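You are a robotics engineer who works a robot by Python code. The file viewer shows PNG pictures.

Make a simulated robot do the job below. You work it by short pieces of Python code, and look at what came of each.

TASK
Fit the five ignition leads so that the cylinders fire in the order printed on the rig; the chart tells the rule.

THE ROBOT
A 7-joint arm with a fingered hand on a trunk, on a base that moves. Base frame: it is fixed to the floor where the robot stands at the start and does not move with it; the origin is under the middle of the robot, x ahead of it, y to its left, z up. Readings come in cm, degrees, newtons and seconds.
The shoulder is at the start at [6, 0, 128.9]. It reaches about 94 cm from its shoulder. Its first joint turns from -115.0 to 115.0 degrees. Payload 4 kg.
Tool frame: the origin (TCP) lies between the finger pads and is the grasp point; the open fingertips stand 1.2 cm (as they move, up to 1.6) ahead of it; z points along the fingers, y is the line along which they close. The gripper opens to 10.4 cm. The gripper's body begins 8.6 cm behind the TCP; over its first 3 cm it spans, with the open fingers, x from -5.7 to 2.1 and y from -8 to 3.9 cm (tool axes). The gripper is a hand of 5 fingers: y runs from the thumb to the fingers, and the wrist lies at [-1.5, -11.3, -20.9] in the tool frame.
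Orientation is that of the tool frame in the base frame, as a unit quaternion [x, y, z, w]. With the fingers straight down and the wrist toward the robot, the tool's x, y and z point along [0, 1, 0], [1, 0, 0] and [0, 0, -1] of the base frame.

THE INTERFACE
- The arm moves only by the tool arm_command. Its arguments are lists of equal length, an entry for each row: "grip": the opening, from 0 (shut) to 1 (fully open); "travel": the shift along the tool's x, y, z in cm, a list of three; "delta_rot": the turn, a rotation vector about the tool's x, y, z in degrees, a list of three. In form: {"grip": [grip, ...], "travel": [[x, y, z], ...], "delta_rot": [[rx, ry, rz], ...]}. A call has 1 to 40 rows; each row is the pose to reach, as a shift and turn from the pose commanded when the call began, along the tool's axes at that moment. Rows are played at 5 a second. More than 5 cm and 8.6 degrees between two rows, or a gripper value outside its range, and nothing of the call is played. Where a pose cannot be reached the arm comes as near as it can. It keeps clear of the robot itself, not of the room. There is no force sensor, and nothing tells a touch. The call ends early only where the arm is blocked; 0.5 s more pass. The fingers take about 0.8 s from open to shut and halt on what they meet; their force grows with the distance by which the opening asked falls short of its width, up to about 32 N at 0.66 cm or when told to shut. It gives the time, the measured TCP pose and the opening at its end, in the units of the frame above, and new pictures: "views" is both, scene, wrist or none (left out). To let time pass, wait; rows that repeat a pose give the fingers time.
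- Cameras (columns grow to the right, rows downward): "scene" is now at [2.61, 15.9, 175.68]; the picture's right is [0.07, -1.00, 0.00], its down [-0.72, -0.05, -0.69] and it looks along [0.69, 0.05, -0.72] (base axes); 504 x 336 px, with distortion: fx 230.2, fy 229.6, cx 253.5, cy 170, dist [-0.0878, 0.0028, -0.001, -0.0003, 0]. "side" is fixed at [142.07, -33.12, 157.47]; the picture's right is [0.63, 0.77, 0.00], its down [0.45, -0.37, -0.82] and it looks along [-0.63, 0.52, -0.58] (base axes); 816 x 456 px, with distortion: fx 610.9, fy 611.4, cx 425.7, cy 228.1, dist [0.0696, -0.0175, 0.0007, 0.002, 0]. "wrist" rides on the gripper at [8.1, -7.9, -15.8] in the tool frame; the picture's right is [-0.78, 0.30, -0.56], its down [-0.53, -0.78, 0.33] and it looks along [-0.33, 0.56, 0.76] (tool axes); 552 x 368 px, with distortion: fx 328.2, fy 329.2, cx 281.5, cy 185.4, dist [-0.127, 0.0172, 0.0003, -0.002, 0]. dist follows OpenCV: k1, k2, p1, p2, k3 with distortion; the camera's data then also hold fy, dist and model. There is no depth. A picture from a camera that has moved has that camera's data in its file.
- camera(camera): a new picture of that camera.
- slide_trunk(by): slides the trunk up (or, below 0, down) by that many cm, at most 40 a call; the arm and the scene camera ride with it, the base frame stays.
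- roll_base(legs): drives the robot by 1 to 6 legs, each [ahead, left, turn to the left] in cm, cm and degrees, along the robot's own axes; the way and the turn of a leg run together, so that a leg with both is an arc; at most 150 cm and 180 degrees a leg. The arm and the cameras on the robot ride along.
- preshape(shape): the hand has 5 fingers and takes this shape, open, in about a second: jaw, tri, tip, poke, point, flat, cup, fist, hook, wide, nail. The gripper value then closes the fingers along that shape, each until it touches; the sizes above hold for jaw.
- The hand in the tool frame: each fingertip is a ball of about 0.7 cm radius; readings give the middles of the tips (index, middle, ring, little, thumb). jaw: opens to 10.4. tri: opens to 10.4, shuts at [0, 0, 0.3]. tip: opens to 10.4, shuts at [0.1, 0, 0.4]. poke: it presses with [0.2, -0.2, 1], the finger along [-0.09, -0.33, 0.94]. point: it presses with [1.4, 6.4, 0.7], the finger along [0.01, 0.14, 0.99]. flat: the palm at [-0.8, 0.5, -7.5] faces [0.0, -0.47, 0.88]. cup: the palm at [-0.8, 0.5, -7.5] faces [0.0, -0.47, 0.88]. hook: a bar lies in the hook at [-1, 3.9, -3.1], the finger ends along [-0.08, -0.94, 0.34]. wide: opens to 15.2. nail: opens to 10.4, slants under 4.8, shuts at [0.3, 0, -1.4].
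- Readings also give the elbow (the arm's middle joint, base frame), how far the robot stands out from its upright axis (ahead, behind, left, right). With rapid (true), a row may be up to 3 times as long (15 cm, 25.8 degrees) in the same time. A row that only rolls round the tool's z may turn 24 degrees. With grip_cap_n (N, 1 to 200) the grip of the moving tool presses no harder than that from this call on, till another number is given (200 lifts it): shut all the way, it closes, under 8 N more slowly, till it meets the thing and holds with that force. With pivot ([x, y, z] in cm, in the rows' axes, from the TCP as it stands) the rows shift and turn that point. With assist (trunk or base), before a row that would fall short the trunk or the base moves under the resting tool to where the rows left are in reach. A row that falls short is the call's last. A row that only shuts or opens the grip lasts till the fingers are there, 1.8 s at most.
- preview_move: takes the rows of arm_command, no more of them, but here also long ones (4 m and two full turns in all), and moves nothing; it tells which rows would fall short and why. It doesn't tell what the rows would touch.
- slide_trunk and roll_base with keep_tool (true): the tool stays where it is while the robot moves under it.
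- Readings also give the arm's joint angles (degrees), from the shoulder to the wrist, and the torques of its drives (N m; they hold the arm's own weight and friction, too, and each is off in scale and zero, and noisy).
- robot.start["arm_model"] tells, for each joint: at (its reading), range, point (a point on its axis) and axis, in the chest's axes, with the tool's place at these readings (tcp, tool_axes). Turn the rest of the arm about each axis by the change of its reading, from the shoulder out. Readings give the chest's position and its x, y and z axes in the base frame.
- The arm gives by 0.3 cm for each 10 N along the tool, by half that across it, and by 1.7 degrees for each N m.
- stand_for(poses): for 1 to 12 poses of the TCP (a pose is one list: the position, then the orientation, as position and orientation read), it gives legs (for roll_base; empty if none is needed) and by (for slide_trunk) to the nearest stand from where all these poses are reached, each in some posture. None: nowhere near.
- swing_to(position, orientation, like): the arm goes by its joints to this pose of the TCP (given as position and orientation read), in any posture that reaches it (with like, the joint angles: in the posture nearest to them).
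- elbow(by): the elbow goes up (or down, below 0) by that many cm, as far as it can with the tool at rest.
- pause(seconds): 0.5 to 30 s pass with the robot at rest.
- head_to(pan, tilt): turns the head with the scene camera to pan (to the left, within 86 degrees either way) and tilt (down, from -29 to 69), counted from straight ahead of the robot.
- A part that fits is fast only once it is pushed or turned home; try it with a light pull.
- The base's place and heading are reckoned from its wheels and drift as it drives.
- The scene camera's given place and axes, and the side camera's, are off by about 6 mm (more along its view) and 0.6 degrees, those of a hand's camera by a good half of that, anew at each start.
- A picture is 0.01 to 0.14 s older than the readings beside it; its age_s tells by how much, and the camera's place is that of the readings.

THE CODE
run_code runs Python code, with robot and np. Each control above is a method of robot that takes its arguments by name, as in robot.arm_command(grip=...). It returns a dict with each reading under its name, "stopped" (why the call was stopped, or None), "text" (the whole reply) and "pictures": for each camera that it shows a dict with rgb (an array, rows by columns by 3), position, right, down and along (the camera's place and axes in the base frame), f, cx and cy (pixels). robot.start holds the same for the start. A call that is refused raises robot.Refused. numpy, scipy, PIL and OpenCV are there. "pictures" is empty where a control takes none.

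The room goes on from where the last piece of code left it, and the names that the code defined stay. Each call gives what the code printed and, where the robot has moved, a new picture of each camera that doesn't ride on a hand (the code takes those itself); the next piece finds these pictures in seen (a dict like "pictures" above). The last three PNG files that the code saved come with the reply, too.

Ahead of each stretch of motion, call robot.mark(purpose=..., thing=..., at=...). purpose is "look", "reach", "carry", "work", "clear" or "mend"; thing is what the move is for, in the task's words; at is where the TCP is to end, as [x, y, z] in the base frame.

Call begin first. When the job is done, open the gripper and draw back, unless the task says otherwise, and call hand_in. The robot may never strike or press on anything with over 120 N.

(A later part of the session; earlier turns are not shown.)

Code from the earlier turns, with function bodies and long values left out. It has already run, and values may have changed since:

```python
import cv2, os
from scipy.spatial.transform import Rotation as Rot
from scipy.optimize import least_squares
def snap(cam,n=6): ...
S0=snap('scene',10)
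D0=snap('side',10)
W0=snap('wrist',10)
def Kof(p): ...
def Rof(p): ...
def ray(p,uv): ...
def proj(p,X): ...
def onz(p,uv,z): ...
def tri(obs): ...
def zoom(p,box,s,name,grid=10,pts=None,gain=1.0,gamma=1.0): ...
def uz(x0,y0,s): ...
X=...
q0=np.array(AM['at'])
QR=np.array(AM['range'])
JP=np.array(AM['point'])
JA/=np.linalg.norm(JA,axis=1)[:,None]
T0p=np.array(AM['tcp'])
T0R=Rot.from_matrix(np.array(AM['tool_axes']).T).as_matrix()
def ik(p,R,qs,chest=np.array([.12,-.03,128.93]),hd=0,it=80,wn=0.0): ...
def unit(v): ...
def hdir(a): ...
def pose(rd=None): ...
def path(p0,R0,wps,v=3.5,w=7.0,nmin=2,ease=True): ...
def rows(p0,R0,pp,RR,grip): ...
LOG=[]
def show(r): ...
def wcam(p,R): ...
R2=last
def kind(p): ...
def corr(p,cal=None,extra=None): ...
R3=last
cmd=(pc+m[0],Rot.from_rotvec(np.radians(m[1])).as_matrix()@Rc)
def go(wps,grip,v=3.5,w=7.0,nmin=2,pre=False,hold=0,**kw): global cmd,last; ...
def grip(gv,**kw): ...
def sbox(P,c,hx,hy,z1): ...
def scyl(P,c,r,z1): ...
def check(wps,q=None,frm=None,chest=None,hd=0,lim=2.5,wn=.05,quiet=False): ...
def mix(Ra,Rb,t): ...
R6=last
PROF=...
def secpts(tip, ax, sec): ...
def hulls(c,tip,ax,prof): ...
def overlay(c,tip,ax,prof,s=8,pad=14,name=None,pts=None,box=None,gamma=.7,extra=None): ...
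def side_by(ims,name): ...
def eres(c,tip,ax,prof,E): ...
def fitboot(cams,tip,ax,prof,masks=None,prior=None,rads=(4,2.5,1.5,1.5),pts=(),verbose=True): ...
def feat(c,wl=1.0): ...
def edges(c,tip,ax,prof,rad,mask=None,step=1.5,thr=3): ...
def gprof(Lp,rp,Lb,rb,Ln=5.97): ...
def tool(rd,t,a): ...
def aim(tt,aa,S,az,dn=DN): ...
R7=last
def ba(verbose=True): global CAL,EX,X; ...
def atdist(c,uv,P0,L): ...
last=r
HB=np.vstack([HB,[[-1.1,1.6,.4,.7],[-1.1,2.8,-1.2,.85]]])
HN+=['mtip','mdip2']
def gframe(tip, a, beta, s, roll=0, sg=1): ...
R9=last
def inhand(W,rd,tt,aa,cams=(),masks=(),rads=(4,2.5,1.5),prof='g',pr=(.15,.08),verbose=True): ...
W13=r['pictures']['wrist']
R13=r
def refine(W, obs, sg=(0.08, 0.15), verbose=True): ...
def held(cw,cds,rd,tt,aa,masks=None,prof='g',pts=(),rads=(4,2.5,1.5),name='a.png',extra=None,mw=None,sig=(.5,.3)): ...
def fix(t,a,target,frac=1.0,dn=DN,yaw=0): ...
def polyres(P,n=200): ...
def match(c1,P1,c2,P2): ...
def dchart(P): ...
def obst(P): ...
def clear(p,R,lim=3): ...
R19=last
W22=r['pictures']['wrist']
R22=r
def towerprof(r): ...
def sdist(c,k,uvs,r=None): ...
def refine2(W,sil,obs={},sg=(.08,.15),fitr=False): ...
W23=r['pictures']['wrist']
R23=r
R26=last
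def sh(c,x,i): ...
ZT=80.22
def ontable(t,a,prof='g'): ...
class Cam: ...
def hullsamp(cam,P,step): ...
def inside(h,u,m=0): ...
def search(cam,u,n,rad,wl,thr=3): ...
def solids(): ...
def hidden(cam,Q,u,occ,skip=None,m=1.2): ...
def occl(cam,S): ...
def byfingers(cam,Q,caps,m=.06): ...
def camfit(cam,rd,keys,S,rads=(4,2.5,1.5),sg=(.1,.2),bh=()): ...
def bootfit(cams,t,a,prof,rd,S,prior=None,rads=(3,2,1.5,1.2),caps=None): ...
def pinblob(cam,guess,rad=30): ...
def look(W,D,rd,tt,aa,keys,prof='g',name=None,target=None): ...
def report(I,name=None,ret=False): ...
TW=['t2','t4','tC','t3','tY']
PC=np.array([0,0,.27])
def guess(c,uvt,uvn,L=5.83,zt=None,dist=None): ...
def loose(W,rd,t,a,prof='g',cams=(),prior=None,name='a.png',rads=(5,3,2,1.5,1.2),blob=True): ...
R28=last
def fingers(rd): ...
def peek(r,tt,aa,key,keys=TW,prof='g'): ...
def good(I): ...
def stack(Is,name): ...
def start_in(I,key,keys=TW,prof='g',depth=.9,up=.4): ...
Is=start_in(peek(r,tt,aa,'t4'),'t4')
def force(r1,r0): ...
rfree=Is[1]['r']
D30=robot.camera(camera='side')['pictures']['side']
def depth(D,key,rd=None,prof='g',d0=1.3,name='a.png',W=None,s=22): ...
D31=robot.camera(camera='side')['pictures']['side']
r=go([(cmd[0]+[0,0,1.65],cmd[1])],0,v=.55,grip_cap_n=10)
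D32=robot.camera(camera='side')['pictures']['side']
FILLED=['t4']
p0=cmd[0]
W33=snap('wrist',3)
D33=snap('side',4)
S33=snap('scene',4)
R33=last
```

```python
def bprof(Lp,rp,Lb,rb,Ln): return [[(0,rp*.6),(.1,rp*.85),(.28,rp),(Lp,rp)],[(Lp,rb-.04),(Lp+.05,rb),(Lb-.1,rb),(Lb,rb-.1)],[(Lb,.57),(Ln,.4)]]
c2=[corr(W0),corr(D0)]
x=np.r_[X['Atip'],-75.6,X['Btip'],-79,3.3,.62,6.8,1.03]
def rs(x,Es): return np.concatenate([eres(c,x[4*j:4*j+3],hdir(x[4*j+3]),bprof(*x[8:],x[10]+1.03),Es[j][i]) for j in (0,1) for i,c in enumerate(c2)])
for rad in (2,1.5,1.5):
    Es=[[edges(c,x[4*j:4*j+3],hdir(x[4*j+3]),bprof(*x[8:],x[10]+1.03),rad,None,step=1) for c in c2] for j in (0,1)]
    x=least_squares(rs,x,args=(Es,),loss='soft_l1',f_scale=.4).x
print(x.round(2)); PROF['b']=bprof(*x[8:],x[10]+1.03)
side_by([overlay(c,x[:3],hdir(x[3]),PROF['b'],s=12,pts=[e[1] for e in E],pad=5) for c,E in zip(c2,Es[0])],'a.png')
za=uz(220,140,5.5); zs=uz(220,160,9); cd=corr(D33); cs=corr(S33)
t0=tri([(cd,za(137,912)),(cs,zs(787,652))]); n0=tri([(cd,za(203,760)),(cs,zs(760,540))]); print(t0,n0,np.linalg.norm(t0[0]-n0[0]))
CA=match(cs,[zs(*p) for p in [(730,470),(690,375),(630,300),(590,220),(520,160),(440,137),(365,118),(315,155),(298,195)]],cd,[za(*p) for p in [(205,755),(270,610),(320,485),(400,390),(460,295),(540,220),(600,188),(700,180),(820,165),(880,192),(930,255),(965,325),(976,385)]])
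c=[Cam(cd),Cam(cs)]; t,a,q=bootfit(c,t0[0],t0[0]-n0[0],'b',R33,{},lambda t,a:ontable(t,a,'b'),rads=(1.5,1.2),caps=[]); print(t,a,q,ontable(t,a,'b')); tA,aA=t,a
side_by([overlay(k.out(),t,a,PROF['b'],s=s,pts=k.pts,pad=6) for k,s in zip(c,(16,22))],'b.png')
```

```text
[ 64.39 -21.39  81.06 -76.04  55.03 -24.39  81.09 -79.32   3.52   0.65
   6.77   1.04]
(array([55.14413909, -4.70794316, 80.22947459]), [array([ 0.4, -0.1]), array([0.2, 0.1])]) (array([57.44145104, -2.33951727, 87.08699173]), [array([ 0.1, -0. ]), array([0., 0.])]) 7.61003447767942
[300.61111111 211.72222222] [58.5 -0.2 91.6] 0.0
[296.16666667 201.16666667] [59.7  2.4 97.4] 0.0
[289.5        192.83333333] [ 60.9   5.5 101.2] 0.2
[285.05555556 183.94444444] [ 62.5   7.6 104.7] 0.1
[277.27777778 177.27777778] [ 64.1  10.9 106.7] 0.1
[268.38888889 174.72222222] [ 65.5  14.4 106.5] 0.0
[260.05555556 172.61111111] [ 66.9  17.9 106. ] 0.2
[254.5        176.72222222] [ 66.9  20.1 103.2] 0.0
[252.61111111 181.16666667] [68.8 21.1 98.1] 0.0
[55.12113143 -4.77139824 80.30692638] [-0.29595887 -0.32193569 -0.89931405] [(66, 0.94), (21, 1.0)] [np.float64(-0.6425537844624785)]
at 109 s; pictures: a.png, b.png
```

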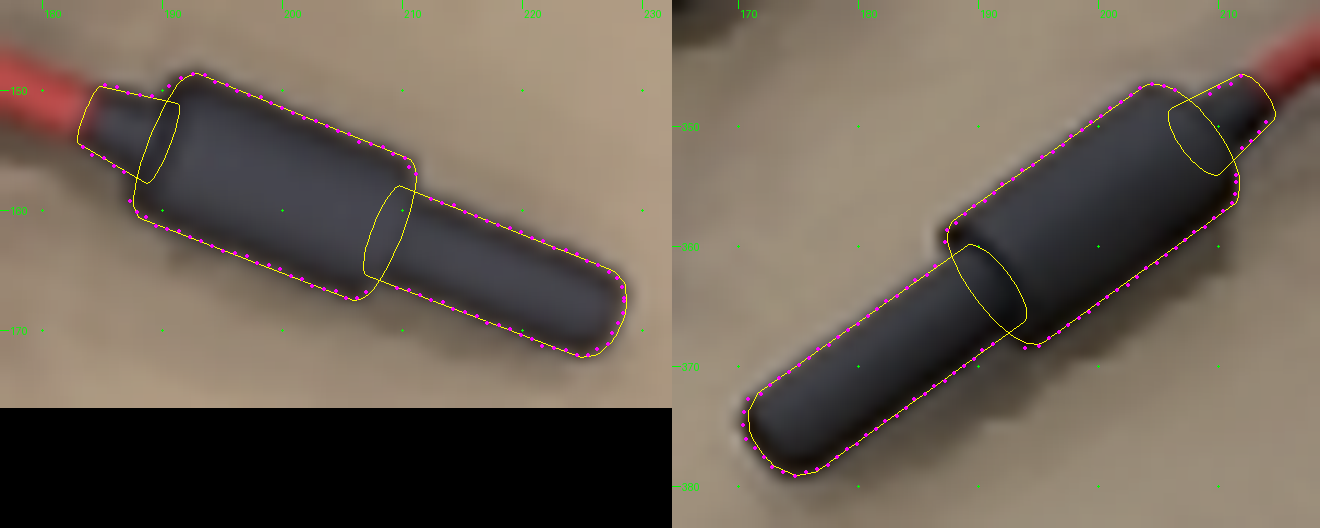

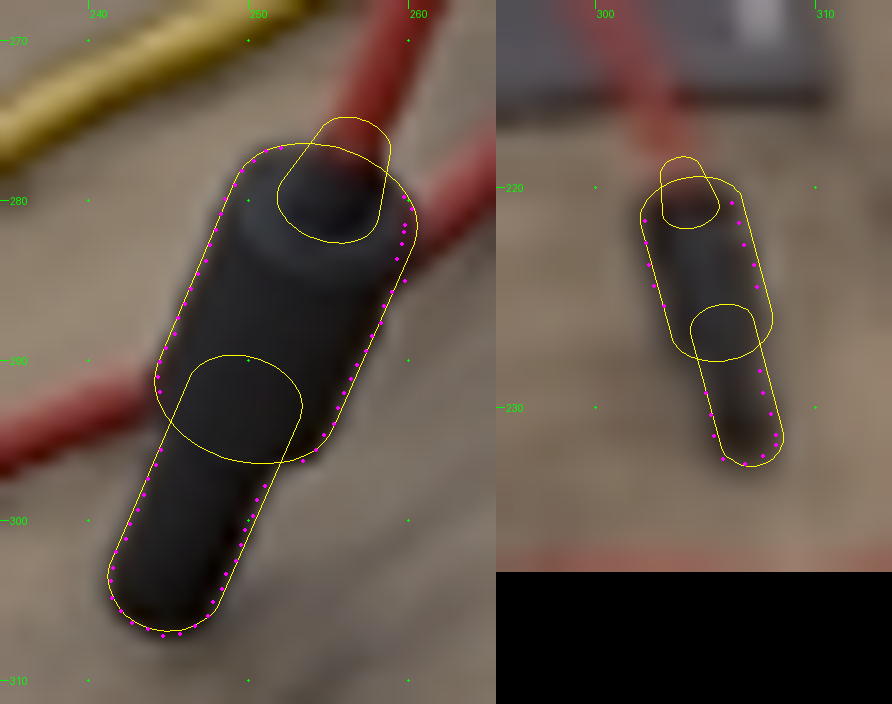

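```python
def obst(P):
    wc=(X['w1']+X['w4'])/2
    o={'table':sbox(P,X['tC']+[2.6,8.7,0],32.5,55,ZT),'block':sbox(P,wc,6.4,19.3,X['w1'][2]),'cap':scyl(P,X['tC'],5.75,91.1),'coil':scyl(P,X['coil'],2.9,91.6),
       'coilT':scyl(P,X['coil'],.95,X['coil'][2]+(8 if 'coil' in FILLED else 0)),'plate':sbox(P,X['tC']+[8.4,-2,0],14,21.9,81.15),'chart':dchart(P)}
    for k in ('tY','t2','t3','t4','tC'): o[k]=scyl(P,X[k],.95,X[k][2]+(8 if k in FILLED else 0))
    for k in ('w1','w2','w3','w4'):
        if k in FILLED: o[k]=scyl(P,X[k],1,X[k][2]+8)
    return o
def inh(prof,b=3): 
    aa=np.array([np.cos(np.radians(b)),0,np.sin(np.radians(b))]); return PC+(3.15 if prof=='g' else 5.13)*aa,aa
for ro in range(-60,61,20):
    G=gframe(tA,aA,3,5.13,roll=ro); print('pick roll',ro,'h',np.degrees(np.arctan2(G[1][1,2],G[1][0,2])).round(0),clear(*G),'wrist',(G[0]+G[1]@HB[19,:3]).round(0))
for key,fl in (('w4',['t4']),('w3',['t4','w4','t3'])):
    FILLED=fl
    for h in (20,30,35,40,45,50,60,75):
        P_=aim(*inh('b'),X[key]-[0,0,3.7],h); print(key,h,clear(*P_,lim=2.5),'wrist',(P_[0]+P_[1]@HB[19,:3]).round(0))
FILLED=['t4']
```

```text
pick roll -60 h -16.0 {'table': (2.5, 'idip')} wrist [36. -7. 96.]
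pick roll -40 h 3.0 {'table': (2.8, 'itip')} wrist [ 40. -14.  97.]
pick roll -20 h 25.0 {'table': (3.0, 'itip')} wrist [ 46. -20.  98.]
pick roll 0 h 47.0 {} wrist [ 53. -24.  96.]
pick roll 20 h 70.0 {'table': (1.5, 'cam')} wrist [ 61. -25.  94.]
pick roll 40 h 91.0 {'table': (-0.9, 'cam')} wrist [ 68. -23.  91.]
pick roll 60 h 111.0 {'table': (-3.8, 'cam')} wrist [ 75. -19.  88.]
w4 20 {'block': (-0.3, 'ipip'), 'coil': (1.1, 'palm'), 'coilT': (0.7, 'palm')} wrist [ 67. -13.  96.]
w4 30 {'block': (-0.4, 'tbase'), 'coil': (1.4, 'imcp'), 'coilT': (2.4, 'palm')} wrist [ 70. -16.  96.]
w4 35 {'block': (-0.4, 'tbase'), 'coil': (1.4, 'imcp')} wrist [ 72. -17.  96.]
w4 40 {'block': (-0.3, 'tbase'), 'coil': (1.7, 'imcp')} wrist [ 74. -18.  96.]
w4 45 {'block': (-0.3, 'ipip'), 'coil': (2.0, 'imcp')} wrist [ 76. -18.  96.]
w4 50 {'block': (-0.3, 'ipip'), 'coil': (2.5, 'imcp')} wrist [ 78. -19.  96.]
w4 60 {'block': (-0.3, 'ipip')} wrist [ 82. -19.  96.]
w4 75 {'block': (-0.3, 'imcp')} wrist [ 88. -19.  96.]
w3 20 {'block': (-0.3, 'ipip'), 'cap': (2.4, 'imcp'), 'coil': (-2.0, 'cam'), 'coilT': (-1.5, 'heel')} wrist [66. -5. 96.]
w3 30 {'block': (-0.4, 'tbase'), 'coil': (0.1, 'cam'), 'coilT': (-0.9, 'heel')} wrist [69. -7. 96.]
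w3 35 {'block': (-0.4, 'tbase'), 'coil': (0.8, 'heel'), 'coilT': (-0.1, 'heel'), 'w4': (2.2, 'tmid')} wrist [71. -8. 96.]
w3 40 {'block': (-0.4, 'tbase'), 'coil': (1.2, 'heel'), 'coilT': (1.0, 'heel'), 'w4': (1.8, 'tmid')} wrist [73. -9. 96.]
w3 45 {'block': (-0.4, 'tbase'), 'coil': (1.8, 'palm'), 'coilT': (2.0, 'palm'), 'w4': (1.3, 'tbase')} wrist [ 75. -10.  96.]
w3 50 {'block': (-0.4, 'tbase'), 'coil': (2.3, 'palm'), 'w4': (0.6, 'tbase')} wrist [ 77. -10.  96.]
w3 60 {'block': (-0.4, 'tbase'), 'w4': (-0.8, 'tbase')} wrist [ 81. -11.  96.]
w3 75 {'block': (-0.4, 'tbase'), 'w4': (-2.9, 'tbase')} wrist [ 87. -10.  96.]
at 109 s; pictures: none, as the robot has not moved
```

```python
ch=np.array([12.2,-11.8,129]); q=np.array(last['joint angles'])
q,e,pts=ik(*cmd,q,ch,0,it=60,wn=.05); print(q.round(0),e)
GA=gframe(tA,aA,8,5.2,roll=-12); PGA=(GA[0]-4.5*GA[1][:,2],GA[1])
q=check([(np.array([50,12,97]),mix(cmd[1],GA[1],.35)),(np.array([47,-3,92]),mix(cmd[1],GA[1],.85)),PGA,GA],q=q,chest=ch)
H4=aim(*inh('b',8),X['w4']+[0,0,1.5],40)
q=check([(np.array([60,-6,97]),mix(GA[1],H4[1],.4)),(np.array([73,-4,103]),mix(GA[1],H4[1],.9)),H4],q=q,chest=ch,frm=GA)
GB=gframe(X['Bgtip'],hdir(100.3),3,3.15)
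q=check([(np.array([60,-10,102]),H4[1]),(np.array([48,10,95]),mix(H4[1],GB[1],.7)),(GB[0]+[0,0,5],GB[1]),GB],q=q,chest=ch,frm=H4)
H3=aim(*inh('g'),X['t3']+[0,0,1.5],0)
q=check([(GB[0]+[1,-1,7],mix(GB[1],H3[1],.1)),(np.array([56,21,98]),mix(GB[1],H3[1],.55)),H3],q=q,chest=ch,frm=GB)
print(robot.stand_for(poses=[list(P_[0])+list(Rot.from_matrix(P_[1]).as_quat()) for P_ in (GA,H4,GB,H3,aim(*inh('b',8),X['w3']-[0,0,3.7],44))]))
```

```text
[-78.  84. -23. 104.  42. -77. -68.] 0.000988376642956173
15 rows q [ -70.  154.  -71.  101.   35. -114.    5.] err 4.43 margin 1 elbow [23.  3. 98.] {}
14 rows q [ -23.  127. -108.   55.   31. -105.   -5.] err 8.88 margin 1 elbow [ 44.  -1. 108.] {}
31 rows q [-68.  77.  -5.  97.  56. -30.   1.] err 12.06 margin 1 elbow [ 31.  20. 137.] {'table': (-0.2, 'mtip', 30)}
19 rows q [-62.  89. -33. 101.  19. -84. -54.] err 0.0 margin 31 elbow [ 35.  19. 130.] {'table': (1.2, 'ttip', 0), 't4': (0.6, 'mdip2', 18)}
{'stopped': None, 'text': 'legs: [[22.5, 0.0, 0.0]]\nby: 0.0', 'legs': [[22.5, 0.0, 0.0]], 'by': 0.0, 'pictures': {}}
at 109 s; pictures: scene, side
```

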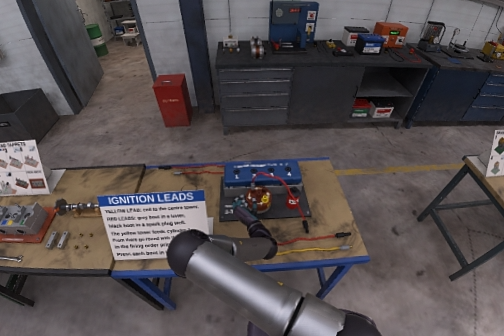

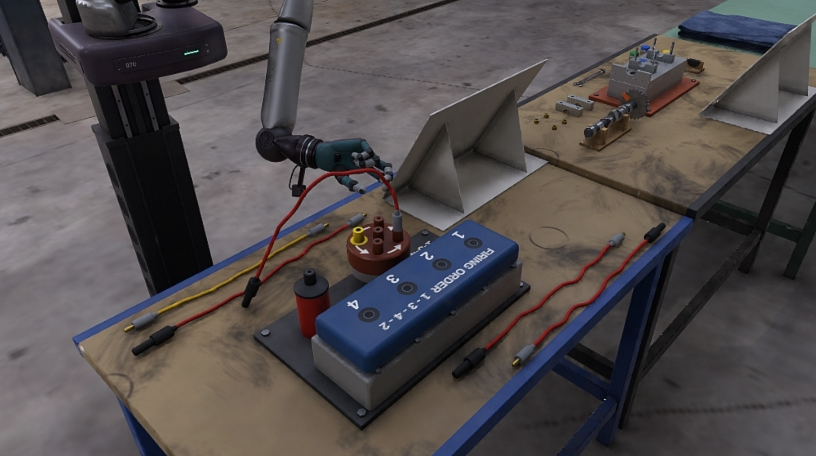

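```python
SH=np.array([5.87,0,0.]); WT=T0R.T@(JP[5]-T0p); L1=np.linalg.norm(JP[3]-SH); L2=np.linalg.norm(JP[5]-JP[3])
def elb(w,psi):
    d=w-SH; D=np.linalg.norm(d); n=d/D
    if D>L1+L2-.3: return None
    up=unit(np.array([0,0,1.])-n[2]*n); lf=np.cross(up,n); al=(D*D+L1*L1-L2*L2)/(2*D); r=np.sqrt(L1*L1-al*al); ps=np.radians(psi)
    return SH+al*n+r*(np.cos(ps)*up+np.sin(ps)*lf)
def rv(k,a): return Rot.from_rotvec(JA[k]*a).as_matrix()
def pk1(w,u,v):
    u=u-w*(w@u); v=v-w*(w@v); return np.arctan2(w@np.cross(u,v),u@v)
def pk2(w1,w2,u,v):
    c=w1@w2; al=(c*(w2@u)-w1@v)/(c*c-1); be=(c*(w1@v)-w2@u)/(c*c-1); x=np.cross(w1,w2); g2=(u@u-al*al-be*be-2*al*be*c)/(x@x); g=np.sqrt(max(g2,0))
    return [(pk1(w1,z,v),pk1(w2,u,z)) for z in (al*w1+be*w2+g*x,al*w1+be*w2-g*x)]
wrap=lambda a:(a+180)%360-180
def aik(p,R,psi,chest,hd=0):
    Rc=Rot.from_euler('z',hd,degrees=True).as_matrix(); p=Rc.T@(np.array(p)-chest); R=Rc.T@R; w=p+R@WT; e=elb(w,psi)
    if e is None: return []
    u0=unit(JP[3]-SH); f0=unit(JP[5]-JP[3]); u=unit(e-SH); f=unit(w-e); d4=np.arccos(u@f)-np.arccos(u0@f0); out=[]
    for a1,a2 in pk2(JA[0],JA[1],u0,u):
        R12=rv(0,a1)@rv(1,a2); a3=pk1(JA[2],rv(3,d4)@f0,R12.T@f); R4=R12@rv(2,a3)@rv(3,d4); M=R4.T@R@T0R.T
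        for a5,a6 in pk2(JA[4],JA[5],JA[6],M@JA[6]):
            v=JA[5]; a7=pk1(JA[6],v,(rv(4,a5)@rv(5,a6)).T@M@v); q=wrap(q0+np.degrees([a1,a2,a3,d4,a5,a6,a7]))
            out.append((np.minimum(q-QR[:,0],QR[:,1]-q).min(),q,Rc@e+chest,Rc@w+chest))
    return sorted(out,key=lambda o:-o[0])
def swivel(rd):
    ch=np.array(rd['chest position']); hd=np.degrees(np.arctan2(rd['chest axes'][0][1],rd['chest axes'][0][0])); p,R=pose(rd)
    return min(((np.linalg.norm(aik(p,R,ps,ch,hd)[0][2]-rd['elbow']),ps) for ps in range(-120,121,3)))[1]
print([swivel(r_) for r_ in (R2,R3,R6,R7,R9,R19,R22,R26,R28,R33)], aik(*pose(R33),swivel(R33),np.array(R33['chest position']))[0][1].round(0),R33['joint angles'])
def table(poses,chest,hd=0,psis=(-60,-40,-20,0,20,40,60)):
    for k,(p,R) in poses.items():
        s=[aik(p,R,ps,np.array(chest,float),hd) for ps in psis]
        if not s[0]: print(k,'out of reach'); continue
        b=max(s,key=lambda o:o[0][0])[0]; print(k.ljust(6),[int(o[0][0]) for o in s],'best q',b[1].round(0),'psi0 q',s[list(psis).index(0)][0][1].round(0))
KP=dict(now=cmd,Apick=GA,w4=aim(*inh('b',8),X['w4']-[0,0,3.7],40),w3=aim(*inh('b',8),X['w3']-[0,0,3.7],44),Bpick=GB,t3=H3,Ypick=gframe(X['Ytip_l'],hdir(98),3,3.15),coil=aim(*inh('g'),X['coil'],15))
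for ch in ([12,-12,129],[14,-25,129],[16,-20,121]):
    print(ch); table(KP,ch)
```

```text
[3, -6, 15, 48, 9, 15, 75, 0, 21, 54] [-63.  93. -39. 101.  26. -79. -49.] [-62.4, 92.3, -37.7, 101.8, 25.2, -79.9, -50.5]
[12, -12, 129]
now    [21, 19, 20, 25, 33, 27, 15] best q [-70.  81. -15. 104.  36. -82. -75.] psi0 q [-54.  79.   0. 104.  25. -90. -89.]
Apick  [25, 50, 50, 50, 39, 24, 11] best q [ 46.  90.  28. 101.  53.  31. 117.] psi0 q [ 17.  82.  -0. 101. -91. -60. -77.]
w4     [27, 37, 42, 34, 26, 20, 14] best q [  13.   97.   18.   46. -107.  -73.  -45.] psi0 q [  5.  96.  -0.  46.  92.  81. 134.]
w3     [27, 40, 43, 36, 29, 23, 18] best q [   5.   97.   18.   45. -104.  -70.  -45.] psi0 q [ -2.  96.  -0.  45.  95.  78. 134.]
Bpick  [47, 55, 55, 48, 33, 19, 8] best q [-35.  85.  32.  96.  48. -57. -29.] psi0 q [-64.  77.   0.  96.  57. -33.  -4.]
t3     [41, 38, 31, 27, 27, 30, 35] best q [  13.   96.   42.  101.  -39.  -68. -130.] psi0 q [-29.  79.   0. 101.  -8. -87. -88.]
Ypick  [41, 41, 41, 41, 34, 19, 6] best q [-29.  86.  29. 110.  38. -64. -18.] psi0 q [-60.  77.   0. 110.  42. -42.  13.]
coil   [52, 52, 40, 27, 15, 7, 2] best q [  46.   97.   42.  100.  -91.  -44. -102.] psi0 q [  4.  81.  -0. 100. 124.  88.  92.]
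[14, -25, 129]
now    [26, 27, 31, 39, 32, 19, 9] best q [-66.  81.   0.  85.  39. -76. -99.] psi0 q [-66.  81.   0.  85.  39. -76. -99.]
Apick  [46, 46, 46, 46, 37, 25, 15] best q [ 24.  90.  27. 106. -82. -33. -94.] psi0 q [ -7.  83.  -0. 106. -65. -64. -82.]
w4     [35, 49, 49, 41, 33, 27, 22] best q [   9.   98.   35.   52. -113.  -56.  -50.] psi0 q [ -8.  93.  -0.  52. 104.  73. 129.]
w3     [32, 42, 42, 42, 38, 32, 28] best q [  -1.  101.   35.   45. -112.  -55.  -46.] psi0 q [-16.  96.  -0.  45. -75. -70. -47.]
Bpick  [50, 60, 51, 39, 27, 17, 8] best q [-50.  89.  34.  73.  67. -54. -44.] psi0 q [-72.  82.   0.  73.  95. -31. -39.]
t3     [39, 38, 37, 38, 41, 38, 27] best q [-60.  82. -16.  89.  20. -73. -76.] psi0 q [-46.  80.   0.  89.  10. -77. -90.]
Ypick  [44, 56, 54, 40, 25, 12, 1] best q [-44.  86.  33.  91.  57. -59. -28.] psi0 q [-72.  78.   0.  91.  74. -33. -12.]
coil   [51, 48, 36, 26, 19, 16, 16] best q [  24.   97.   41.  100.  -63.  -54. -120.] psi0 q [-18.  81.   0. 100. -34. -88. -89.]
[16, -20, 121]
now    [19, 21, 26, 35, 29, 14, 2] best q [-66.  66.   0. 105.  38. -80. -96.] psi0 q [-66.  66.   0. 105.  38. -80. -96.]
Apick  [32, 32, 32, 32, 32, 20, 7] best q [  51.   89.   42.  120. -109.  -11.  -80.] psi0 q [  3.  69.  -0. 120. -75. -62. -83.]
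w4     [34, 49, 49, 38, 27, 18, 10] best q [  9.  80.  19.  70. -96. -65. -54.] psi0 q [ -3.  78.  -0.  70. 100.  76. 126.]
w3     [34, 52, 52, 41, 31, 22, 15] best q [  10.   86.   36.   67. -111.  -52.  -50.] psi0 q [-11.  80.  -0.  67. 103.  74. 128.]
Bpick  [43, 55, 54, 39, 23, 10, 0] best q [-44.  76.  38.  94.  66. -59. -39.] psi0 q [-73.  67.   0.  94.  87. -31. -29.]
t3     [34, 36, 33, 34, 37, 36, 24] best q [-61.  68. -19. 107.  15. -78. -73.] psi0 q [-43.  66.   0. 107.   6. -81. -89.]
Ypick  [37, 42, 42, 39, 21, 6, -5] best q [-39.  74.  36. 110.  58. -64. -24.] psi0 q [-73.  63.   0. 110.  69. -34.  -6.]
coil   [36, 36, 36, 25, 15, 9, 7] best q [  36.   88.   45.  115.  -63.  -49. -122.] psi0 q [-11.  67.  -0. 115. -41. -89. -90.]
at 109 s; pictures: none, as the robot has not moved
```

```python
print('leg foot',onz(corr(S0),np.array([319.5,297.5]),0).round(0),onz(corr(S0),np.array([172,307.5]),0).round(0))
robot.mark(purpose='reach',thing='black boot of the first red lead',at=GA[0].tolist())
r=robot.roll_base(legs=[[13,-22,0]],keep_tool=True); last=r; show(r); print(r['robot x, y, heading'],r['orientation'],R33['orientation'],r['chest axes'])
W34=snap('wrist',4); D34=snap('side',4); S34=snap('scene',4); R34=last
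side_by([zoom(W,(0,0,552,368),1.6,None,grid=50,gamma=.7) for W in (W33,W34)],'a.png')
side_by([zoom(D,(280,130,420,240),6,None,gamma=.7) for D in (D33,D34)],'b.png')
```

```text
leg foot [ 48. -27.   0.] [34. 75.  0.]
t 114.9 pos [59.7, 22.48, 97.82] w 3.33 stopped None 
 q [-82.8, 83.4, -22.4, 91.0, 49.9, -65.8, -80.5] tq [0.47, -15.26, -3.33, -0.56, 0.11, -1.02, 0.04] 
 tips [0.92, 2.4, 0.35] [-0.05, -2.45, 0.3] elbow [23.83, 12.57, 133.03] chest [13.2, -21.4, 128.93]
[13.21, -21.68, -0.5] [0.039, 0.721, -0.064, 0.689] [0.036, 0.722, -0.061, 0.688] [[1.0, -0.0063, -0.0006], [0.0063, 1.0, -0.0026], [0.0006, 0.0026, 1.0]]
at 115 s; pictures: scene, side, a.png, b.png
```

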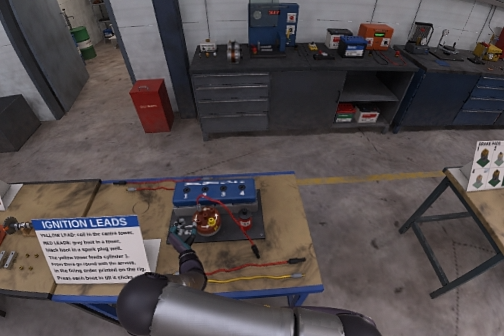

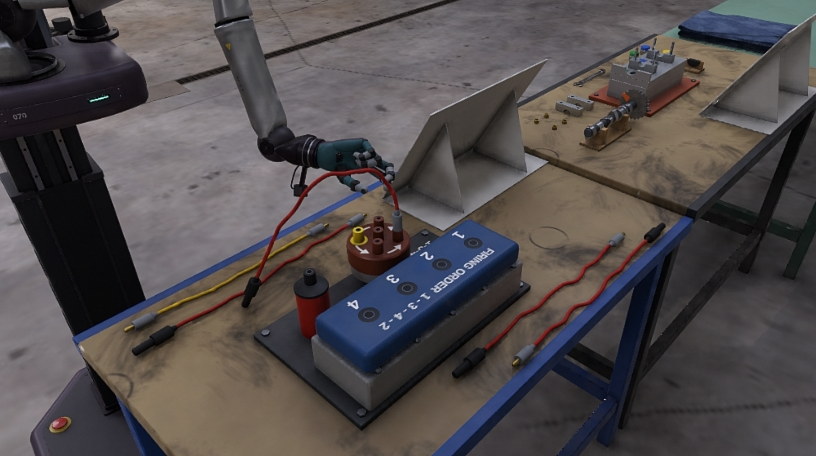

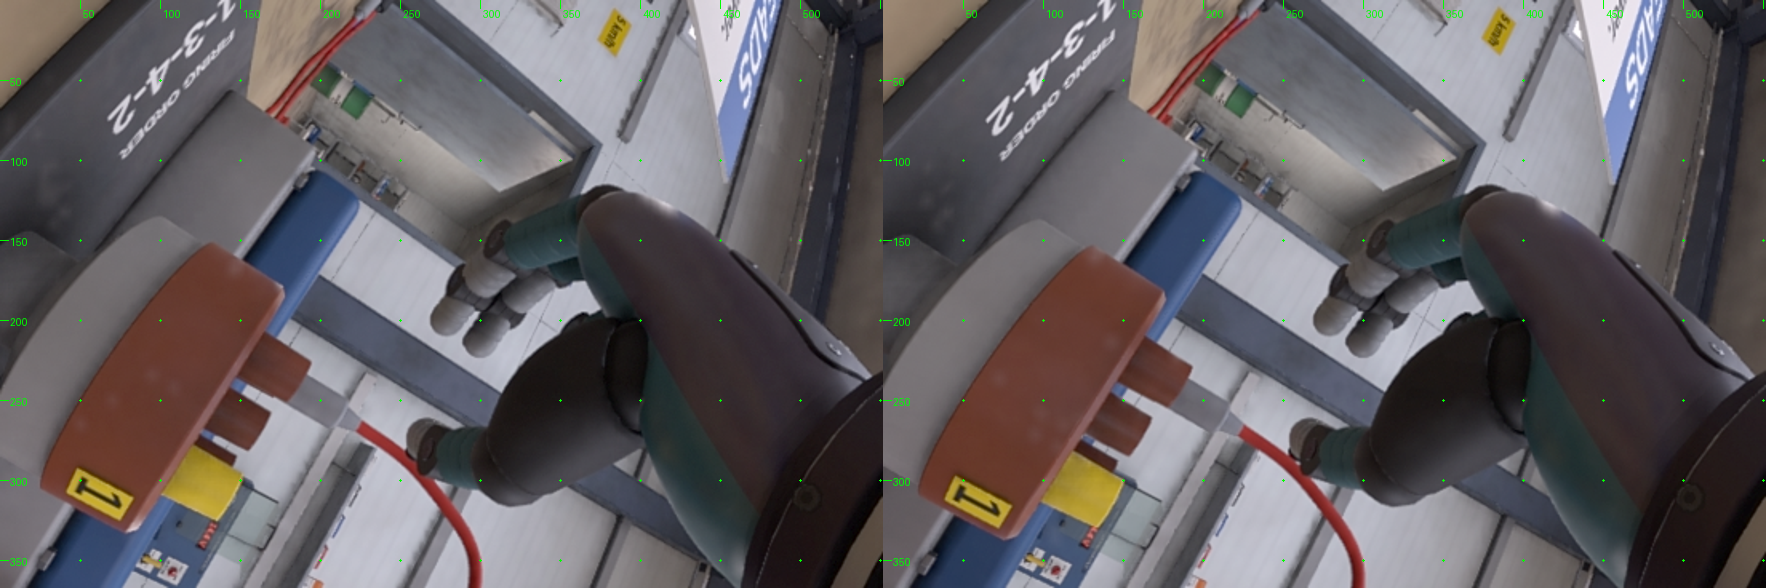

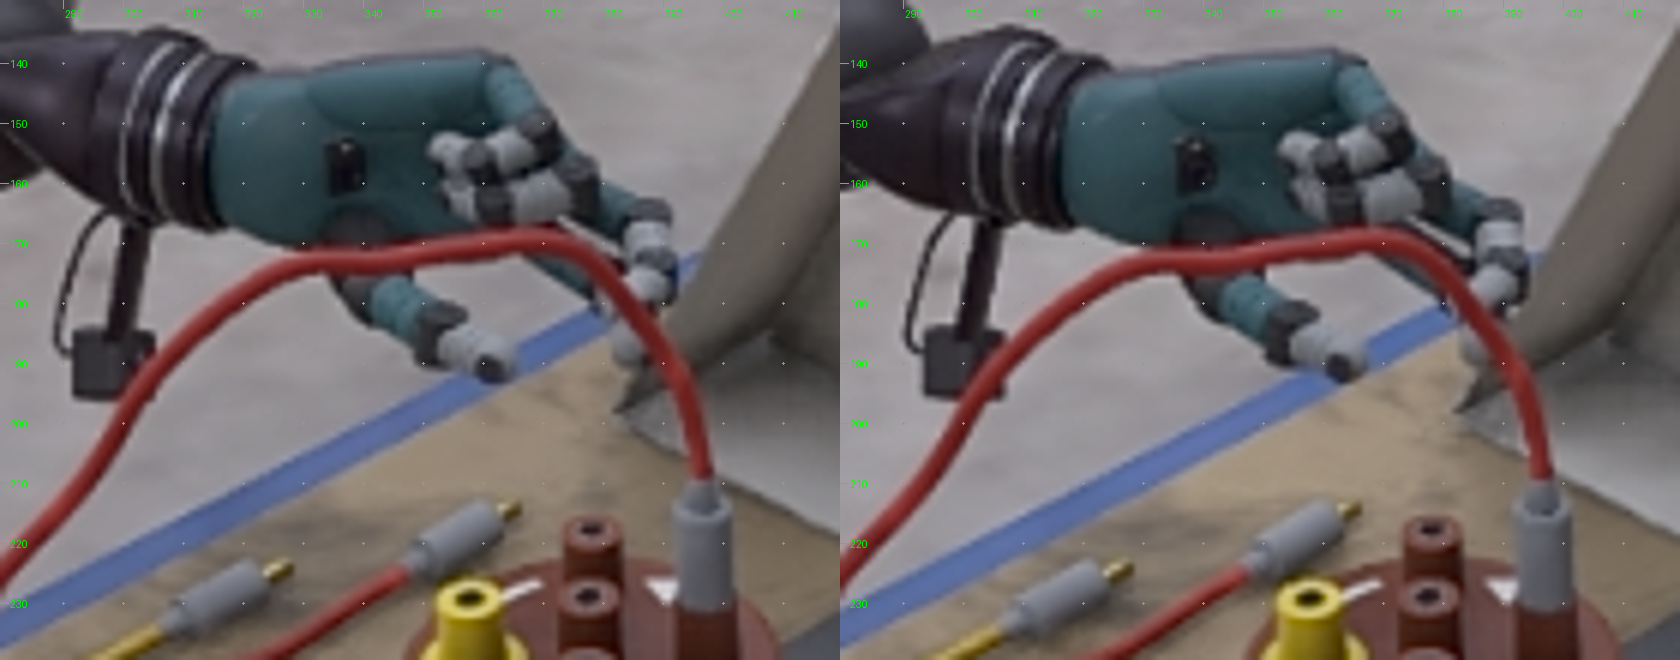

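```python
def cast(c,uv):
    d=ray(c,uv); t=np.full(len(d),3.); 
    for _ in range(120):
        P=c['position']+d*t[:,None]; s=np.min(list(obst(P).values()),0); t=np.minimum(t+np.maximum(s,0)*.9,350)
    return c['position']+d*t[:,None],t
HANDM=np.zeros((368,552),np.uint8); cv2.fillPoly(HANDM,[np.array([(245,290),(255,255),(262,190),(300,130),(380,105),(440,135),(552,225),(552,368),(300,368)])],255)
def relpose(Wa,Wb):
    ga,gb=[cv2.cvtColor(W['rgb'],cv2.COLOR_RGB2GRAY) for W in (Wa,Wb)]
    pa=cv2.goodFeaturesToTrack(ga,400,.01,6,mask=255-HANDM); pb,st,er=cv2.calcOpticalFlowPyrLK(ga,gb,pa,None,winSize=(13,13),maxLevel=3)
    pa,pb=pa[st[:,0]==1,0].astype(float),pb[st[:,0]==1,0].astype(float); ca=corr(Wa); P,t=cast(ca,pa)
    def mk(e):
        q=dict(ca); M=Rof(ca)@Rot.from_rotvec(np.radians(e[3:])).as_matrix().T; q.update(position=ca['position']+e[:3],right=M[0],down=M[1],along=M[2]); return q
    s=least_squares(lambda e:(proj(mk(e),P)-pb).ravel(),np.zeros(6),loss='cauchy',f_scale=.3)
    print('rel',s.x.round(3),len(pa),'near',(t<60).sum(),'med',np.median(np.abs(s.fun)).round(2)); return mk(s.x)
ct=relpose(W33,W34); cm=corr(W34)
Qe=Rof(ct).T@Rof(cm); print('rot err',np.degrees(Rot.from_matrix(Qe).as_rotvec()).round(2),'pos err',(ct['position']-cm['position']).round(2))
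c=Cam(corr(W34)); print(camfit(c,R34,TW,solids(),sg=(.4,.3),rads=(6,4,2.5,1.5)),(c.p-cm['position']).round(2),np.degrees(Rot.from_matrix(c.R.T@Rof(cm)).as_rotvec()).round(2))
c=Cam(corr(W33)); print(camfit(c,R33,TW,solids()),(c.p-corr(W33)['position']).round(2),np.degrees(Rot.from_matrix(c.R.T@Rof(corr(W33))).as_rotvec()).round(2))
zoom(S34,(160,165,315,290),8,'a.png',gamma=.7,pts=proj(corr(S34),[X[k] for k in ('w1','w2','w3','w4','tY','t2','tC','coil','boltNR','boltNL','Btip','Ytip_r','Yneck_r','Bneck')]))
```

```text
rel [ 0.166  0.323 -0.023  0.019 -0.03  -0.166] 309 near 123 med 0.15
rot err [-0.02 -0.09  0.22] pos err [-0.18  0.14 -0.02]
(array([ 0.1187129 , -0.20805618,  0.02890495, -0.00576172, -0.32621284,
       -0.16217141]), 119, np.float64(0.3187044632420566)) [-0.08  0.23 -0.01] [ 0.21 -0.19  0.23]
(array([ 0.02631306, -0.03074687,  0.06508786,  0.00289795, -0.11212733,
        0.02162977]), 109, np.float64(0.17979084866257722)) [0.03 0.06 0.02] [ 0.01 -0.1   0.05]
at 115 s; pictures: a.png
```

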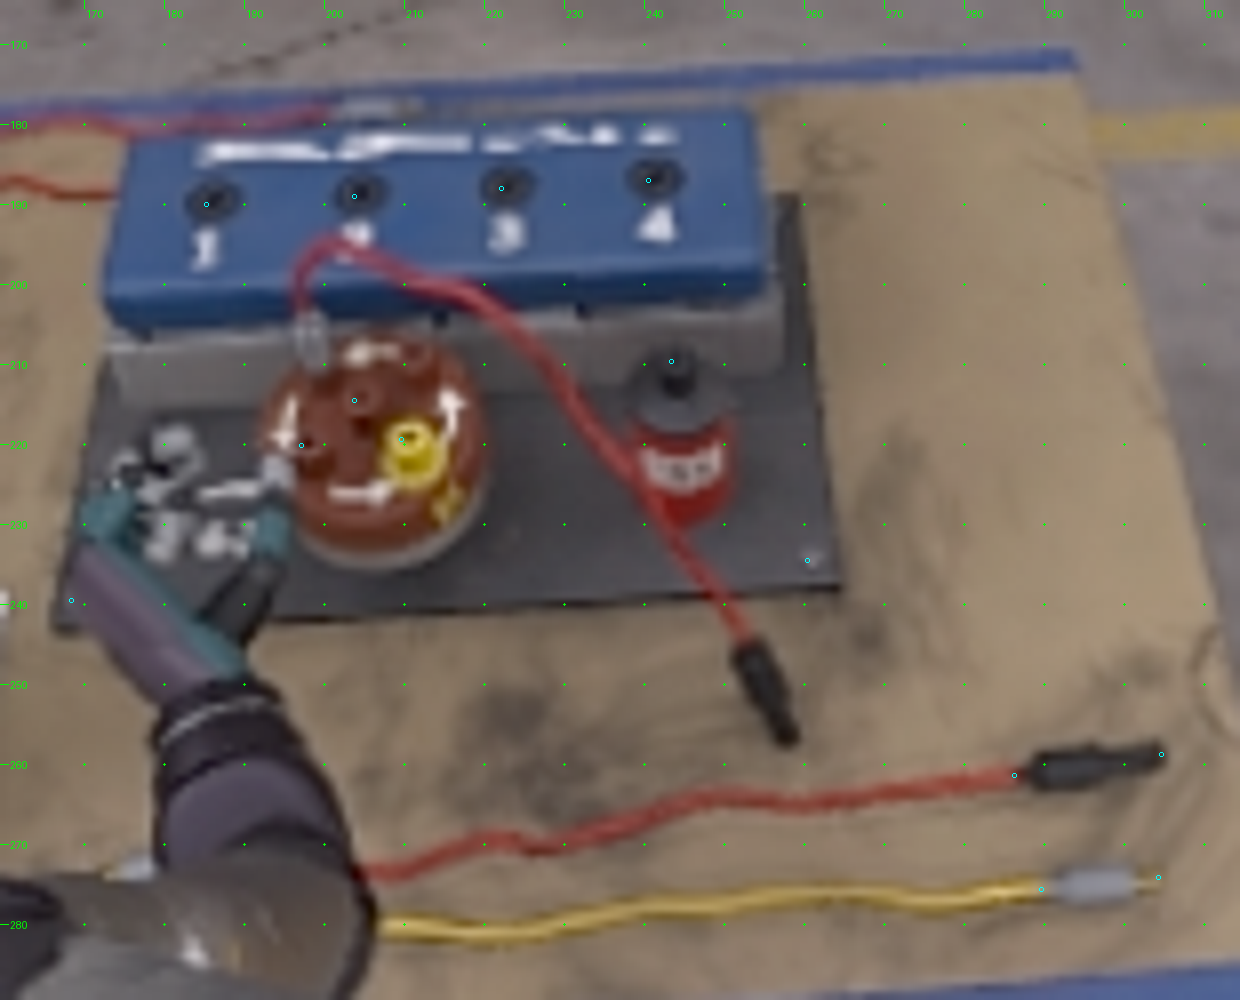

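```python
OD=[np.eye(3),np.zeros(3)]
def setod(ang,dxy,at):
    Q=Rot.from_euler('z',ang,degrees=True).as_matrix(); at=np.r_[at[:2],0]; d=at+np.r_[dxy[:2],0]-Q@at
    OD[1]=Q@OD[1]+d; OD[0]=Q@OD[0]; return Q,d
def convp(p,T=None):
    Q,d=T or OD
    if kind(p)!='side':
        p['position']=Q@np.array(p['position'])+d
        for k in ('right','down','along'): p[k]=Q@np.array(p[k])
    return p
def conv(r,T=None):
    Q,d=T or OD
    for k in ('position','elbow','chest position'):
        if k in r: r[k]=(Q@np.array(r[k])+d).round(2).tolist()
    if 'orientation' in r: r['orientation']=(Rot.from_matrix(Q)*Rot.from_quat(r['orientation'])).as_quat().tolist()
    if 'chest axes' in r: r['chest axes']=(np.array(r['chest axes'])@Q.T).tolist()
    for p in r['pictures'].values(): convp(p,T)
    return r
def pic(cam): return convp(robot.camera(camera=cam)['pictures'][cam])
def snap(cam,n=3):
    ps=[pic(cam) for _ in range(n)]
    p=dict(ps[-1]); p['rgb']=np.clip(np.mean([q['rgb'].astype(float) for q in ps],0)+.5,0,255).astype(np.uint8); return p
def show(r):
    print('t',r['t'],'pos',r['position'],'w',r['gripper_width'],r['stopped'] or '','q',np.round(r['joint angles']).astype(int).tolist(),'elbow',np.round(r['elbow']).tolist(),'tips',[r['fingertips'][k] for k in (0,1,4)],end='')
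def go(wps,grip,v=3.5,w=7.0,nmin=2,pre=False,hold=0,**kw):
    global last,cmd
    p0,R0=cmd
    pp,RR=path(p0,R0,wps,v,w,nmin)
    a=rows(p0,R0,pp,RR,grip)
    for k in a: a[k]+= [a[k][-1]]*hold
    if pre:
        print(len(pp),'rows:',robot.preview_move(**a)['text'][:400]); return pp,RR
    r=conv(robot.arm_command(**a,**kw)); last=r; cmd=(pp[-1],RR[-1]); r['cmd']=cmd; LOG.append(r); show(r)
    p,R=pose(); print(' err',(p-pp[-1]).round(2),np.degrees(Rot.from_matrix(R@RR[-1].T).as_rotvec()).round(1))
    if r['stopped']: print(r['text']); raise RuntimeError('stopped')
    return r
T=setod(.2,[-.11,.2],[43,17]); conv(R34,T); [convp(p_,T) for p_ in (W34,S34)]
cmd=pose(R34); print(cmd[0])
CAB={'A':np.vstack([tA-7.8*aA,CA])}
def cabd(P):
    return {'cab'+k:np.linalg.norm(P[:,None]-polyres(C,60)[None],axis=2).min(1)-.35 for k,C in CAB.items()}
def heading(rd): return np.degrees(np.arctan2(rd['chest axes'][0][1],rd['chest axes'][0][0]))
def check(wps,frm=None,chest=None,hd=None,lim=2.5,psi=(0,),skip=()):
    p0,R0=frm or cmd; pp,RR=path(p0,R0,wps); chest=np.array(last['chest position'] if chest is None else chest,float); hd=heading(last) if hd is None else hd; best={}; mq=[]
    for i,(p,R) in enumerate(zip(pp,RR)):
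        Pp=p+HB[:,:3]@R.T; rr=HB[:,3]; m=[]
        for ps in psi:
            s=aik(p,R,ps,chest,hd)
            if not s: m.append(-99); continue
            m.append(s[0][0]); e,w=s[0][2:]; Pp=np.vstack([Pp,[w+(e-w)*t for t in (.2,.4,.6,.8,1)]]); rr=np.r_[rr,[4.2,4.5,4.8,5,6]]
        mq.append(max(m))
        for k,d in {**obst(Pp),**cabd(Pp)}.items():
            d=d-rr; j=d.argmin()
            if k not in skip and d[j]<best.get(k,(1e9,))[0]: best[k]=(round(float(d[j]),1),(HN+['arm']*30)[j],i)
    print(len(pp),'rows, margin',round(min(mq)),{k:v for k,v in best.items() if v[0]<lim})
GA=gframe(tA,aA,8,5.2,roll=-12); PGA=(GA[0]-5*GA[1][:,2],GA[1])
wps=[(np.array([51,14,96.5]),mix(cmd[1],GA[1],.3)),(np.array([49,0,91]),mix(cmd[1],GA[1],.8)),PGA]
check(wps,psi=(0,30),lim=4); check([GA],frm=PGA,psi=(0,30),lim=4); go(wps,.36,pre=True);
```

```text
[59.57 22.74 97.82]
12 rows, margin 21 {}
2 rows, margin 42 {'table': (3.2, 'itip', 1), 'cabA': (1.2, 'mtip', 1)}
12 rows: every row is in reach
fingertips at the last pose, as now bent (base frame): [[51.5, -4.1, 86.7], [52.2, -3.3, 88.2], [50.5, -7.9, 93.0], [50.5, -7.9, 94.3], [54.6, -7.6, 87.9]]
at 115 s; pictures: scene, side
```

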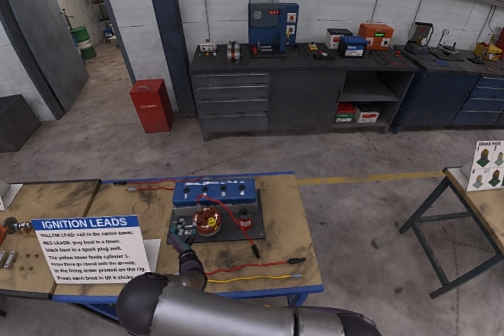

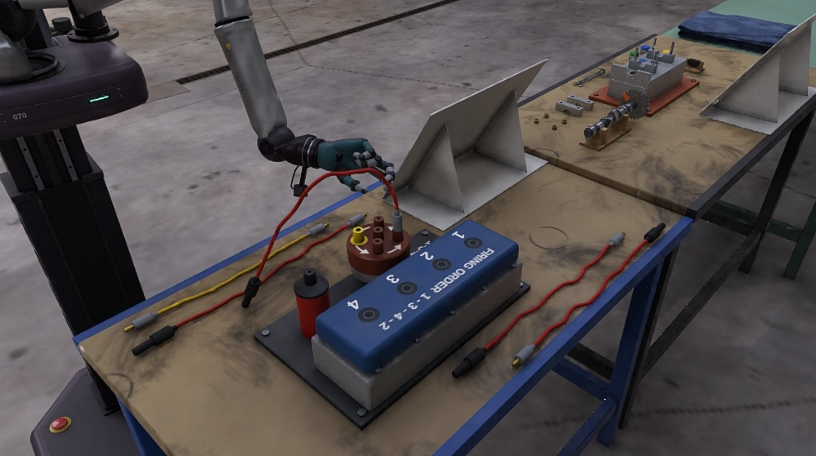

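```python
go(wps,[.32,.38],v=3.5,w=7)
W35=snap('wrist',2); D35=snap('side',2); R35=last
t,a=loose(W35,R35,tA,aA,'b',cams=[D35],rads=(4,2.5,1.5,1.2))
```

```text
t 118.6 pos [52.97, -5.5, 87.95] w 3.87  q [-39, 92, -35, 115, -47, -103, -65] elbow [47.0, 0.0, 127.0] tips [[0.91, 2.63, 0.41], [-0.97, 2.67, 0.35], [0.01, -2.79, 0.27]] err [-0.    0.01  0.07] [-0.1  0.1  0.2]
boot [55.06 -4.72 80.31] [-0.297 -0.323 -0.899] [(136, 0.91), (66, 0.89)] table -0.06 | in tool [5.2  0.08 6.03] [0.99  0.001 0.14 ] at x=0 [0.   0.07 5.29] s 5.25
at 119 s; pictures: scene, side, a.png
```

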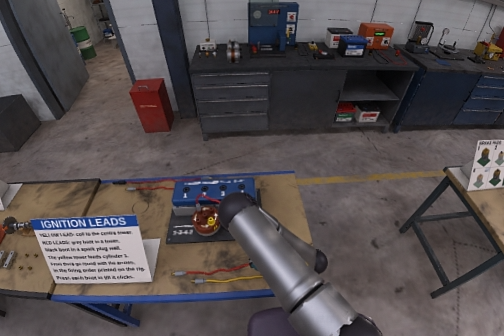

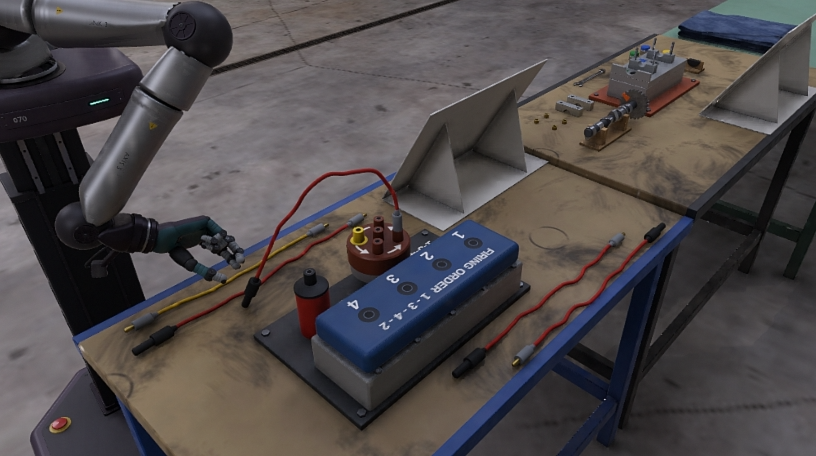

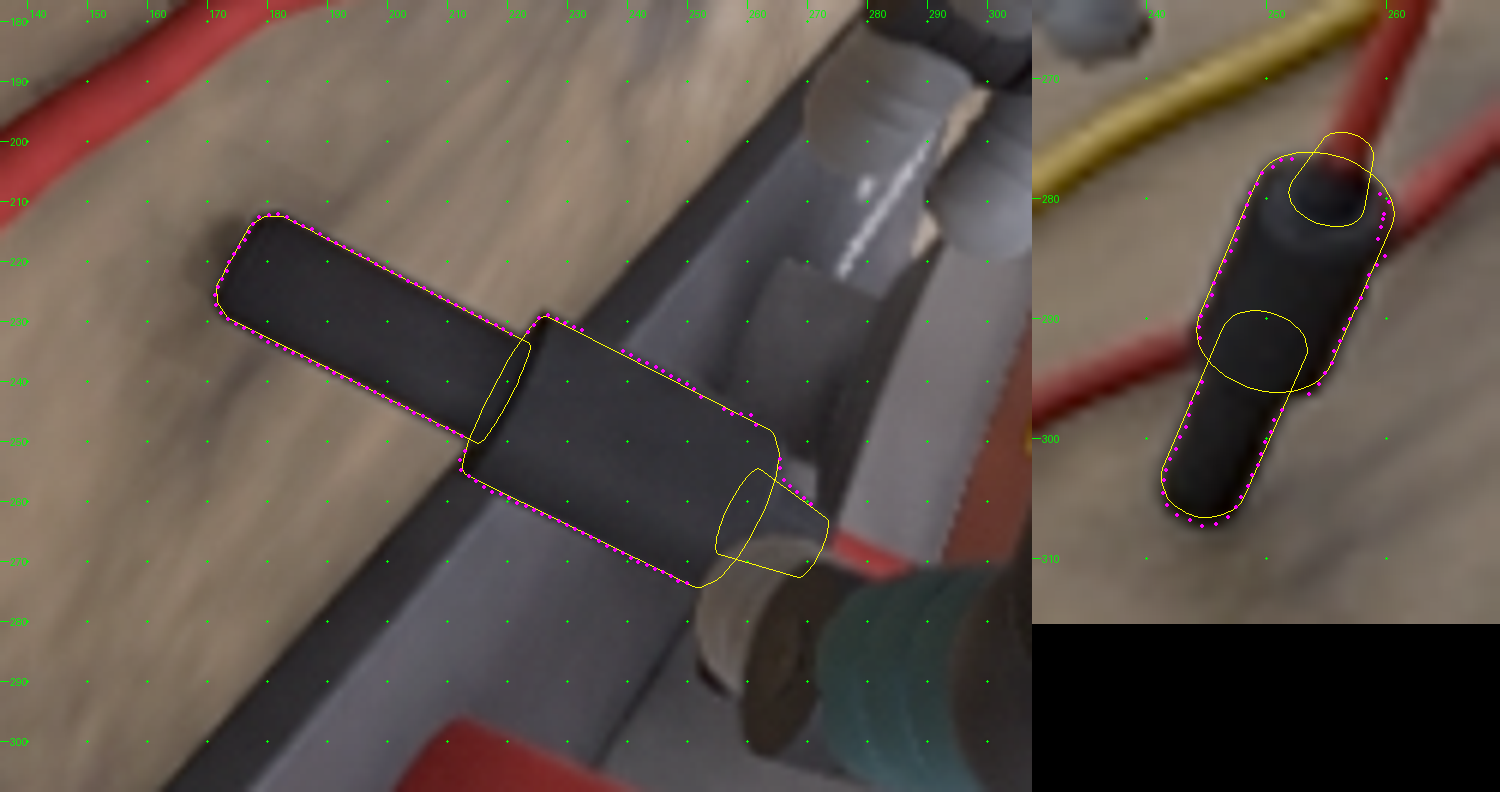

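```python
def bycmd(W,rd,w=1.0):
    p,R=pose(rd); pc,Rc=rd['cmd']; Q=mix(np.eye(3),Rc@R.T,w); pn=p+w*(pc-p); q={k:v for k,v in W.items() if k[0]!='_'}
    q['position']=pn+Q@(W['position']-p)
    for k in ('right','down','along'): q[k]=Q@W[k]
    return q
FILLED=[]
for W,rd,key in ((W13,R13,'t4'),(W22,R22,'t4'),(W23,R23,'t4'),(Is[0]['W'],Is[0]['r'],'t4'),(Is[1]['W'],Is[1]['r'],'t4')):
    c=Cam(corr(W)); camfit(c,rd,TW,solids()); out=[]
    for w in (0,1):
        c0=Cam(corr(bycmd(W,rd,w))); out.append(((c0.pr(X[key])-c.pr(X[key]))*18/328).round(2))
    print(rd['t'],out)
FILLED=['t4']
tA,aA=t,a
GA=gframe(tA,aA,8,5.15,roll=-12); GA=(GA[0]+(cmd[0]-pose()[0])*.5,GA[1])
tt,aa=inh('b',8); H=aim(tt,aa,X['w4']+[0,0,2.0],40)
wps=[(GA[0]+[1.5,-.5,9],mix(GA[1],H[1],.25)),(np.array([63,-4,101]),mix(GA[1],H[1],.7)),(np.array([74,-1,103.5]),H[1]),(H[0]+[-1.5,-1,1.5],H[1]),H]
check(wps,frm=GA,psi=(0,40),lim=4,skip=['cabA'])
c=Cam(corr(dict(wcam(*H),rgb=W35['rgb']))); print(c.p,{k:c.pr(X[k]).round(0).tolist() for k in X if k[0] in 'wtc'})
```

```text
39.1 [array([-0.08, -0.09]), array([-0.14, -0.12])]
71.6 [array([0.  , 0.02]), array([0.1 , 0.09])]
76.0 [array([-0.12, -0.  ]), array([-0.08, -0.02])]
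97.8 [array([-0.03, -0.03]), array([ 0.18, -0.02])]
99.2 [array([ 0.02, -0.09]), array([ 0.  , -0.06])]
14 rows, margin 35 {}
[ 75.31158241 -12.75805577  93.4257472 ] {'w1': [236.0, 95.0], 'w2': [225.0, 111.0], 'w3': [207.0, 136.0], 'w4': [174.0, 183.0], 'coil': [342.0, -41.0], 'tY': [334.0, -51.0], 'tC': [313.0, -18.0], 't2': [326.0, -39.0], 't4': [297.0, 9.0], 't3': [299.0, 6.0]}
at 119 s; pictures: none, as the robot has not moved
```

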